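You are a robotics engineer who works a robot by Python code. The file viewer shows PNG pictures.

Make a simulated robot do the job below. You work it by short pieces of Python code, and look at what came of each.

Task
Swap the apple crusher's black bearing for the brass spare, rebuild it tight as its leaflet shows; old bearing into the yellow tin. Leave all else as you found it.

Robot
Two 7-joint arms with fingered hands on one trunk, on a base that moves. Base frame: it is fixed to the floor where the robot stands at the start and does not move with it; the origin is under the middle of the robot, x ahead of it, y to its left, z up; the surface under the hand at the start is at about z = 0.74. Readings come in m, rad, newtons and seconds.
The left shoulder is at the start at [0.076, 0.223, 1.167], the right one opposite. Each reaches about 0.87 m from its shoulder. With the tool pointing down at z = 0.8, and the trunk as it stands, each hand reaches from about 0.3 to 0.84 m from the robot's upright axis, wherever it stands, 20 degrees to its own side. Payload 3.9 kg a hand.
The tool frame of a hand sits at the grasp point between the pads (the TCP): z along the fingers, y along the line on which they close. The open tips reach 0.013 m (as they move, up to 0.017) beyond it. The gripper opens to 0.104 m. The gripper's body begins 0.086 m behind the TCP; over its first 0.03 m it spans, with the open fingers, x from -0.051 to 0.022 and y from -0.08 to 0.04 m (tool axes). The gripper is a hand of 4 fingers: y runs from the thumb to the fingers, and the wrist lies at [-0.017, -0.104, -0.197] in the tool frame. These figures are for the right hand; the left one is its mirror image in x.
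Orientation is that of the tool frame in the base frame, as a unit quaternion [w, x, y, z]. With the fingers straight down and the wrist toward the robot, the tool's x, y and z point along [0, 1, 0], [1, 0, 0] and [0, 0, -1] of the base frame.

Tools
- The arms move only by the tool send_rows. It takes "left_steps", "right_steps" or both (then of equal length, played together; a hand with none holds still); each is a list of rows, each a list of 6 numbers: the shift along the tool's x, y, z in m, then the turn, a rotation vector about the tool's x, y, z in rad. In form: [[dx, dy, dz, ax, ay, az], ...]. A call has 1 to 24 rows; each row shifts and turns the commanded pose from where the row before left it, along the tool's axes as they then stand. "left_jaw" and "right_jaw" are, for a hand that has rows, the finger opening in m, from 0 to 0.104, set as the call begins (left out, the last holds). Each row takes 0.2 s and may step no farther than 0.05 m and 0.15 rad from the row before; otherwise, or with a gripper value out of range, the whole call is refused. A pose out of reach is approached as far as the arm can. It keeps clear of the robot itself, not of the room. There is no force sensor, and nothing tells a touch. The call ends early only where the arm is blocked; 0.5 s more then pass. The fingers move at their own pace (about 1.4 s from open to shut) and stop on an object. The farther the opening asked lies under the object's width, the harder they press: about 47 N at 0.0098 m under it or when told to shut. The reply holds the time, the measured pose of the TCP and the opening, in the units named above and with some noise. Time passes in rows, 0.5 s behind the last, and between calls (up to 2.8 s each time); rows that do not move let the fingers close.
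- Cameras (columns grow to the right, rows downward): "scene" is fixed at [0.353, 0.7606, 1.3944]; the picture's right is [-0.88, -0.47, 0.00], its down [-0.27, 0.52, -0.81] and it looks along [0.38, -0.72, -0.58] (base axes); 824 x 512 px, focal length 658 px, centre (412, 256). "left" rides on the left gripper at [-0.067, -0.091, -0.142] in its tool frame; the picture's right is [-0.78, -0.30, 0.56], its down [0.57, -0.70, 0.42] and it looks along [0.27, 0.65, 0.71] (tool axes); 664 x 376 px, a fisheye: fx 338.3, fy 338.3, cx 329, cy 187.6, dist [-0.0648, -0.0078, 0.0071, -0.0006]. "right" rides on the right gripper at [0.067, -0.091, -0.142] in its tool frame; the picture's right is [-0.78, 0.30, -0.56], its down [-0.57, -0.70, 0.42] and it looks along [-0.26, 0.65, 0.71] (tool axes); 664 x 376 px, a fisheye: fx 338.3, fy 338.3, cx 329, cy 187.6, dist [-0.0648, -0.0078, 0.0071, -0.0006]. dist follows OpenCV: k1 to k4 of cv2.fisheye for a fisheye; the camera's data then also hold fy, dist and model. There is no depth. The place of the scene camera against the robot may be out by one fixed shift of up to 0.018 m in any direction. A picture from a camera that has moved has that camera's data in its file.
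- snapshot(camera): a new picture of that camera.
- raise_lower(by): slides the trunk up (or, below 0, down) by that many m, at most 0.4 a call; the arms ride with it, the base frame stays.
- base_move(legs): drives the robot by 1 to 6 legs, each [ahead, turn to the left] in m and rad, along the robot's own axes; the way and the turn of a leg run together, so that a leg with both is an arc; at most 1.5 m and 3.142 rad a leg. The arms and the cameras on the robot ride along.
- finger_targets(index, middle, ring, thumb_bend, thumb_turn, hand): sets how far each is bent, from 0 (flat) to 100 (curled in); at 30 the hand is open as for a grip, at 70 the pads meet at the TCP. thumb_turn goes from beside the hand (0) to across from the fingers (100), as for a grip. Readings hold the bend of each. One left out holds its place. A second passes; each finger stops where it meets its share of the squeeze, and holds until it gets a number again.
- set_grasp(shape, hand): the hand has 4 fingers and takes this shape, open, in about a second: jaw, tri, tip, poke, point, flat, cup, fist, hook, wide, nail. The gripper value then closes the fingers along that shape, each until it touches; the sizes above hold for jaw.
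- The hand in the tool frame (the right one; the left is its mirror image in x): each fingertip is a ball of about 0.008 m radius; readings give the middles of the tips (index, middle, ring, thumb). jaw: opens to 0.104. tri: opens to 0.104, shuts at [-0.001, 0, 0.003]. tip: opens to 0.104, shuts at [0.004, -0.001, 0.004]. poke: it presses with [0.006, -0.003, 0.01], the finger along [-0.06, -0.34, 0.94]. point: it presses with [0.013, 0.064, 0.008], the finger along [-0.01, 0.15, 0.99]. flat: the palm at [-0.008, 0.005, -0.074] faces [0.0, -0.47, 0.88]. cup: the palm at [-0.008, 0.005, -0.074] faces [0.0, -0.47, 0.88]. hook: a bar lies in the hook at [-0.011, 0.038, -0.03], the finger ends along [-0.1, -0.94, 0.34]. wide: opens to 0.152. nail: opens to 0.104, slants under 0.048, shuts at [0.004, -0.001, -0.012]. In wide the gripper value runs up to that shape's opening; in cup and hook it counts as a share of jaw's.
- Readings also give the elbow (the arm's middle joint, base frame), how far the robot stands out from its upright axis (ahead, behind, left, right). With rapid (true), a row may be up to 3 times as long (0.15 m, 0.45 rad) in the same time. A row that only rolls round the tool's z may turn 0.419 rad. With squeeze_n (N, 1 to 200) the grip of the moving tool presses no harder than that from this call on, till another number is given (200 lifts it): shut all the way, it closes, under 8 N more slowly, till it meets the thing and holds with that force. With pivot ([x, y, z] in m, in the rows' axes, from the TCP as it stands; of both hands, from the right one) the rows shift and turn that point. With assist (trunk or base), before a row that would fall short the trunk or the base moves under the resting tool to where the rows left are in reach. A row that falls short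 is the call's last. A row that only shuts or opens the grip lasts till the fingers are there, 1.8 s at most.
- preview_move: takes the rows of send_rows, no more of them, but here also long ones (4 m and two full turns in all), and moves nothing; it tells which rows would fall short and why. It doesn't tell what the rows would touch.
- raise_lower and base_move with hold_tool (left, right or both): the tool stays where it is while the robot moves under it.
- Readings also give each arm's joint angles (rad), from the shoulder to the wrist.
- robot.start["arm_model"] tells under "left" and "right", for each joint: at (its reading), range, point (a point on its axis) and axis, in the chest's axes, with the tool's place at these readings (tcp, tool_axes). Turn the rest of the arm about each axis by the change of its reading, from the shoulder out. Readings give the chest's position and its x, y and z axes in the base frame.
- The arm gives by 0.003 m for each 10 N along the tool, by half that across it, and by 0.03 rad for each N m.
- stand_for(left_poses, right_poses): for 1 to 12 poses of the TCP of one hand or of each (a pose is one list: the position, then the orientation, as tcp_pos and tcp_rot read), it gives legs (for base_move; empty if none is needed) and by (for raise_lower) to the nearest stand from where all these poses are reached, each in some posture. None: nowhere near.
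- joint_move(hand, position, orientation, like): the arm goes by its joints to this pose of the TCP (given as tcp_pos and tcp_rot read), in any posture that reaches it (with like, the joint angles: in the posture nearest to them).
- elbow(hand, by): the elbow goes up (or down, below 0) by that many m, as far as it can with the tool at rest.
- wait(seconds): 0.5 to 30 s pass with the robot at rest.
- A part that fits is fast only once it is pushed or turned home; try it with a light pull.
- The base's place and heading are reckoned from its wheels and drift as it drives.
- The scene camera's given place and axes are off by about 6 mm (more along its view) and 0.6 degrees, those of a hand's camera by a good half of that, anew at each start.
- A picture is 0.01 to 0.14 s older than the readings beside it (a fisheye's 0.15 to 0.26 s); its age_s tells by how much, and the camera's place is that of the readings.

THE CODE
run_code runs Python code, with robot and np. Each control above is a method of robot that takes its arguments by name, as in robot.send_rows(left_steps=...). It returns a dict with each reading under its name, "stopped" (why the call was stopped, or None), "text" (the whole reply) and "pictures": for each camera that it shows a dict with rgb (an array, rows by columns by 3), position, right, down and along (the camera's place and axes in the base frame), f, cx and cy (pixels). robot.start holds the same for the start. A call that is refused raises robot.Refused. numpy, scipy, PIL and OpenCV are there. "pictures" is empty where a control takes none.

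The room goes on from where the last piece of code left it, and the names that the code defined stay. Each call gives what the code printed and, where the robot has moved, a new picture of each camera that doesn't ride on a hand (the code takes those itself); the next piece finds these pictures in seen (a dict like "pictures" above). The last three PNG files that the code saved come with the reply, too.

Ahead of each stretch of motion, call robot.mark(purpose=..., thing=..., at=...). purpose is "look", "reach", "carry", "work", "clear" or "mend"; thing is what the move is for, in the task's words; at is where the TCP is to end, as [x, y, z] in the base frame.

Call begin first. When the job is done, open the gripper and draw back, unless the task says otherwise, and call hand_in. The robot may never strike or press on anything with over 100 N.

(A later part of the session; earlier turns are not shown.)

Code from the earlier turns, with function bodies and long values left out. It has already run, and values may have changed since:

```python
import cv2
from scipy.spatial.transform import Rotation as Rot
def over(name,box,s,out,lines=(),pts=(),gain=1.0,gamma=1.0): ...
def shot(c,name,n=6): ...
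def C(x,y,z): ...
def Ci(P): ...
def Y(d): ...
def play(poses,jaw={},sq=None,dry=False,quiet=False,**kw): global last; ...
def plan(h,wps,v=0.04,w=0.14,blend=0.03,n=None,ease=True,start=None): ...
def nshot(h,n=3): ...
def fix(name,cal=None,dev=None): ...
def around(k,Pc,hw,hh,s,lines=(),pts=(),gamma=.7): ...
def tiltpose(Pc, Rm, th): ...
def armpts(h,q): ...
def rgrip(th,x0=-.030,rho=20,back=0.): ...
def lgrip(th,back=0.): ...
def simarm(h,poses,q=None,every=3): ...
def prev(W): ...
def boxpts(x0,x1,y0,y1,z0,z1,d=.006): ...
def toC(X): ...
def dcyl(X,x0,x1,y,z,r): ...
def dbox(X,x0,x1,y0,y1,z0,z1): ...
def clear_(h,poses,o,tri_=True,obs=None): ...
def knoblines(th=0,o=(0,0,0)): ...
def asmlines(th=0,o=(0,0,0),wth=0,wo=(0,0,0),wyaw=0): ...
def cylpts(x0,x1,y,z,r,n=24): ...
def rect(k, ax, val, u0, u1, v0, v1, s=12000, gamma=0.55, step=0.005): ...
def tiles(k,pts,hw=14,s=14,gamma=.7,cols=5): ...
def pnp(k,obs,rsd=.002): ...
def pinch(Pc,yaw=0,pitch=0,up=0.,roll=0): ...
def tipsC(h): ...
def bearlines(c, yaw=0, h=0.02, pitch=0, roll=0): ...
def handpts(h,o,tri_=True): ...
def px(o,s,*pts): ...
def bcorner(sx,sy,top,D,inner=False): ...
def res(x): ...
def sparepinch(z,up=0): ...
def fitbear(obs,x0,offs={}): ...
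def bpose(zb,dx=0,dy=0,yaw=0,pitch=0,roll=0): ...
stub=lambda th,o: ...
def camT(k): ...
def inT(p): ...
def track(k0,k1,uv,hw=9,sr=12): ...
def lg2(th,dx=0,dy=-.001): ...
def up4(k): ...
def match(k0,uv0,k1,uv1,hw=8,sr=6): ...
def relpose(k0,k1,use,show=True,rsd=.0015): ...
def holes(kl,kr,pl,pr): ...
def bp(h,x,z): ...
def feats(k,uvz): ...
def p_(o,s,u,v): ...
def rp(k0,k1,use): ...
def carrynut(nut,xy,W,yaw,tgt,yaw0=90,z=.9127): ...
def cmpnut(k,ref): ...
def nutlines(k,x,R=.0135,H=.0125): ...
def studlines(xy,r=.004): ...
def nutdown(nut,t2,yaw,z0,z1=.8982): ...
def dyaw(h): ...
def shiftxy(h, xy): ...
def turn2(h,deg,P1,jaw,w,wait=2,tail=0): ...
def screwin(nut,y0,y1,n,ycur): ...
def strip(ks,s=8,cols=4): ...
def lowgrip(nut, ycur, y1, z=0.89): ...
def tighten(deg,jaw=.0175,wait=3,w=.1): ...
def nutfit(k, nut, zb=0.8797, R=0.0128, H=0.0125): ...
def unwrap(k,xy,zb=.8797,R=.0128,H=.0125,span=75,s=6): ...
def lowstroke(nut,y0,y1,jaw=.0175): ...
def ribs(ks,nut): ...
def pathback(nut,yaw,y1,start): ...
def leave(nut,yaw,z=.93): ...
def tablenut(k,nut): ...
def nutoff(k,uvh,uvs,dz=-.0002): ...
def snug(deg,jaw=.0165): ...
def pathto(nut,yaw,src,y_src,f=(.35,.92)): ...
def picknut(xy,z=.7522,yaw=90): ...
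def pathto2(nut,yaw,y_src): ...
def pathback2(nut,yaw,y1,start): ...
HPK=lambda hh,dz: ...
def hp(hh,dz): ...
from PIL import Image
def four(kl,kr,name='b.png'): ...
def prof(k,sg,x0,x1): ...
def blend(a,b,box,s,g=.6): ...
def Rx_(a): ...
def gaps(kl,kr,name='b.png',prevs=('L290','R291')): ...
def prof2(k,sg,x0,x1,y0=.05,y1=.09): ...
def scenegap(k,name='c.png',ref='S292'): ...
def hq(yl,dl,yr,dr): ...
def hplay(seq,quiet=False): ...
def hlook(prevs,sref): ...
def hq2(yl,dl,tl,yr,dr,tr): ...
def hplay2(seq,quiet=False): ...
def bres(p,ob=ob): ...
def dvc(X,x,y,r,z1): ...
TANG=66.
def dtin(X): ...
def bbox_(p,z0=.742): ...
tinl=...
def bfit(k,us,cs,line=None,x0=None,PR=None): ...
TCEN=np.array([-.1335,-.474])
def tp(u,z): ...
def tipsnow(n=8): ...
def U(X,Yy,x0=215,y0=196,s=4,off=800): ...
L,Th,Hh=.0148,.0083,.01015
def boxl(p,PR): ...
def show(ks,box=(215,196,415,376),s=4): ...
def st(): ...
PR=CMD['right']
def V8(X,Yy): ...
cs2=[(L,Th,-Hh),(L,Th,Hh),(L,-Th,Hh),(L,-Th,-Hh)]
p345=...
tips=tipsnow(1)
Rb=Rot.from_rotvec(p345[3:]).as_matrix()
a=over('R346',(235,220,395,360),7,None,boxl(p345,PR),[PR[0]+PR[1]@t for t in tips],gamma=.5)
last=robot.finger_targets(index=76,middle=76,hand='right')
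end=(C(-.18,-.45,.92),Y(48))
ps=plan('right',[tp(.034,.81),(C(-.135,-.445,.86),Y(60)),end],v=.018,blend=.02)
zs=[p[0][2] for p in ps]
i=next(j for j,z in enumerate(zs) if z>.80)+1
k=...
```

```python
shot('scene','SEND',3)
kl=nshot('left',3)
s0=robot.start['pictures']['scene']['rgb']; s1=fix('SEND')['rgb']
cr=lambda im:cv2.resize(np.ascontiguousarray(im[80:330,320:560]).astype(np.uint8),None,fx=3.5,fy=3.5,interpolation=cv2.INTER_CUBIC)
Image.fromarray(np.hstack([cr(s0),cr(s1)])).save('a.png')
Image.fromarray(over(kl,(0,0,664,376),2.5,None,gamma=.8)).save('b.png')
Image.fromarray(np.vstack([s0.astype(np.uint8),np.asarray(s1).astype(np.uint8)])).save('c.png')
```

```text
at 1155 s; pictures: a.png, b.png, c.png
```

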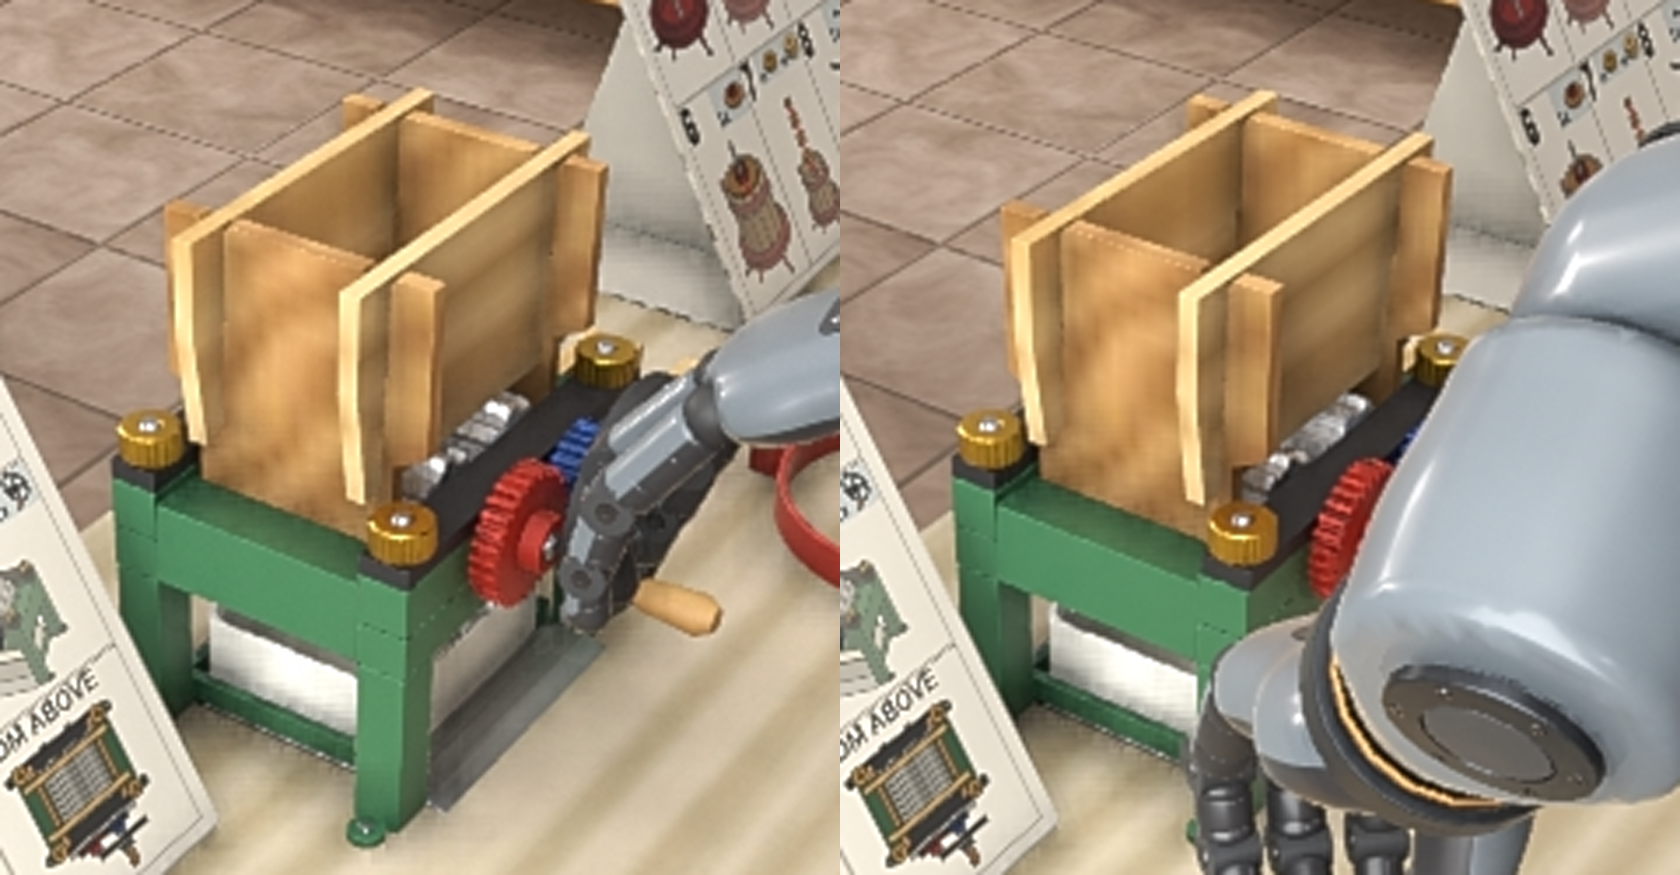

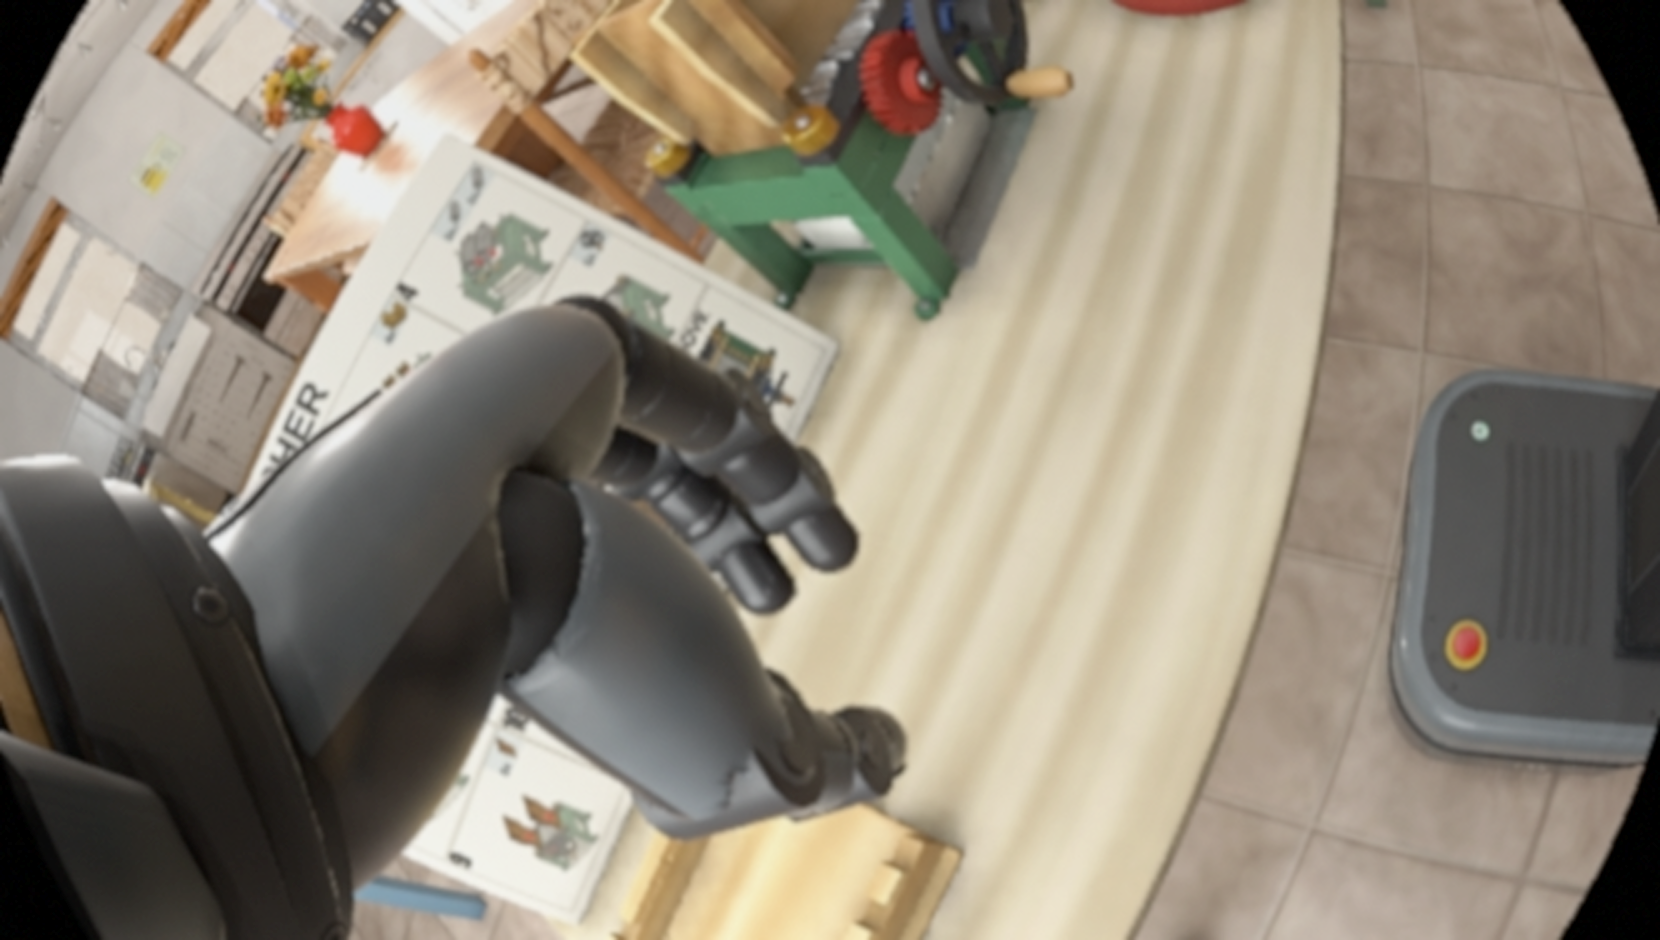

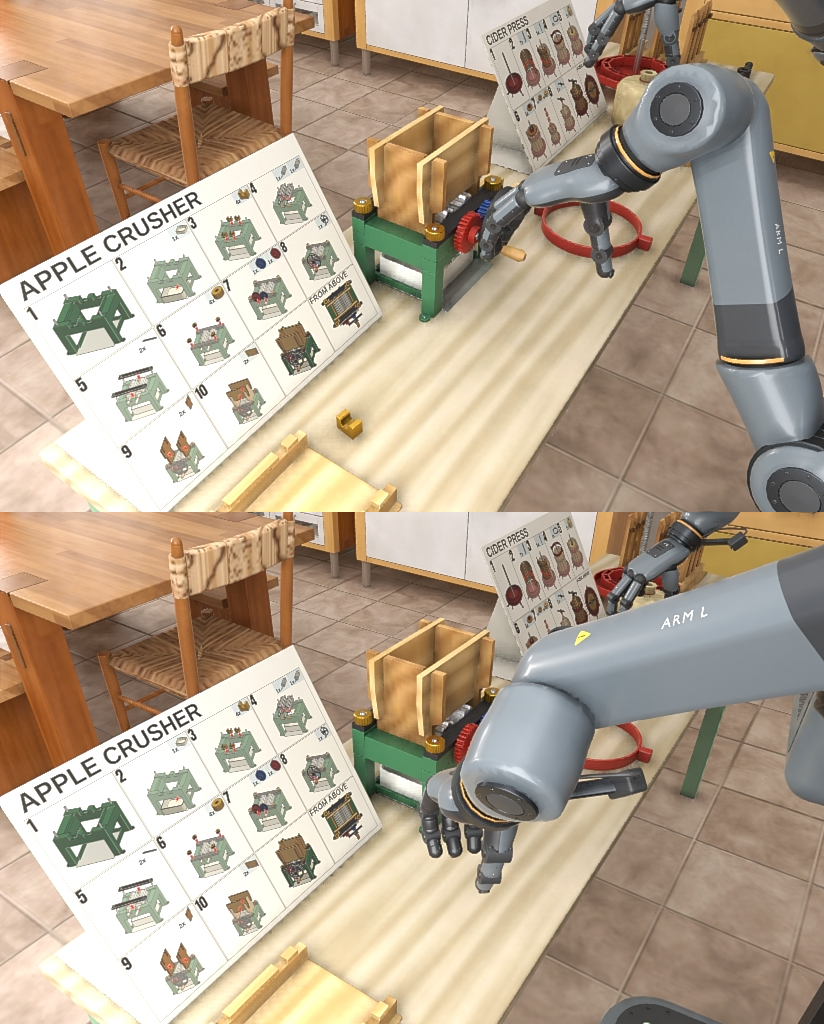

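Request:
hand_in()

```text
Handed in.
```

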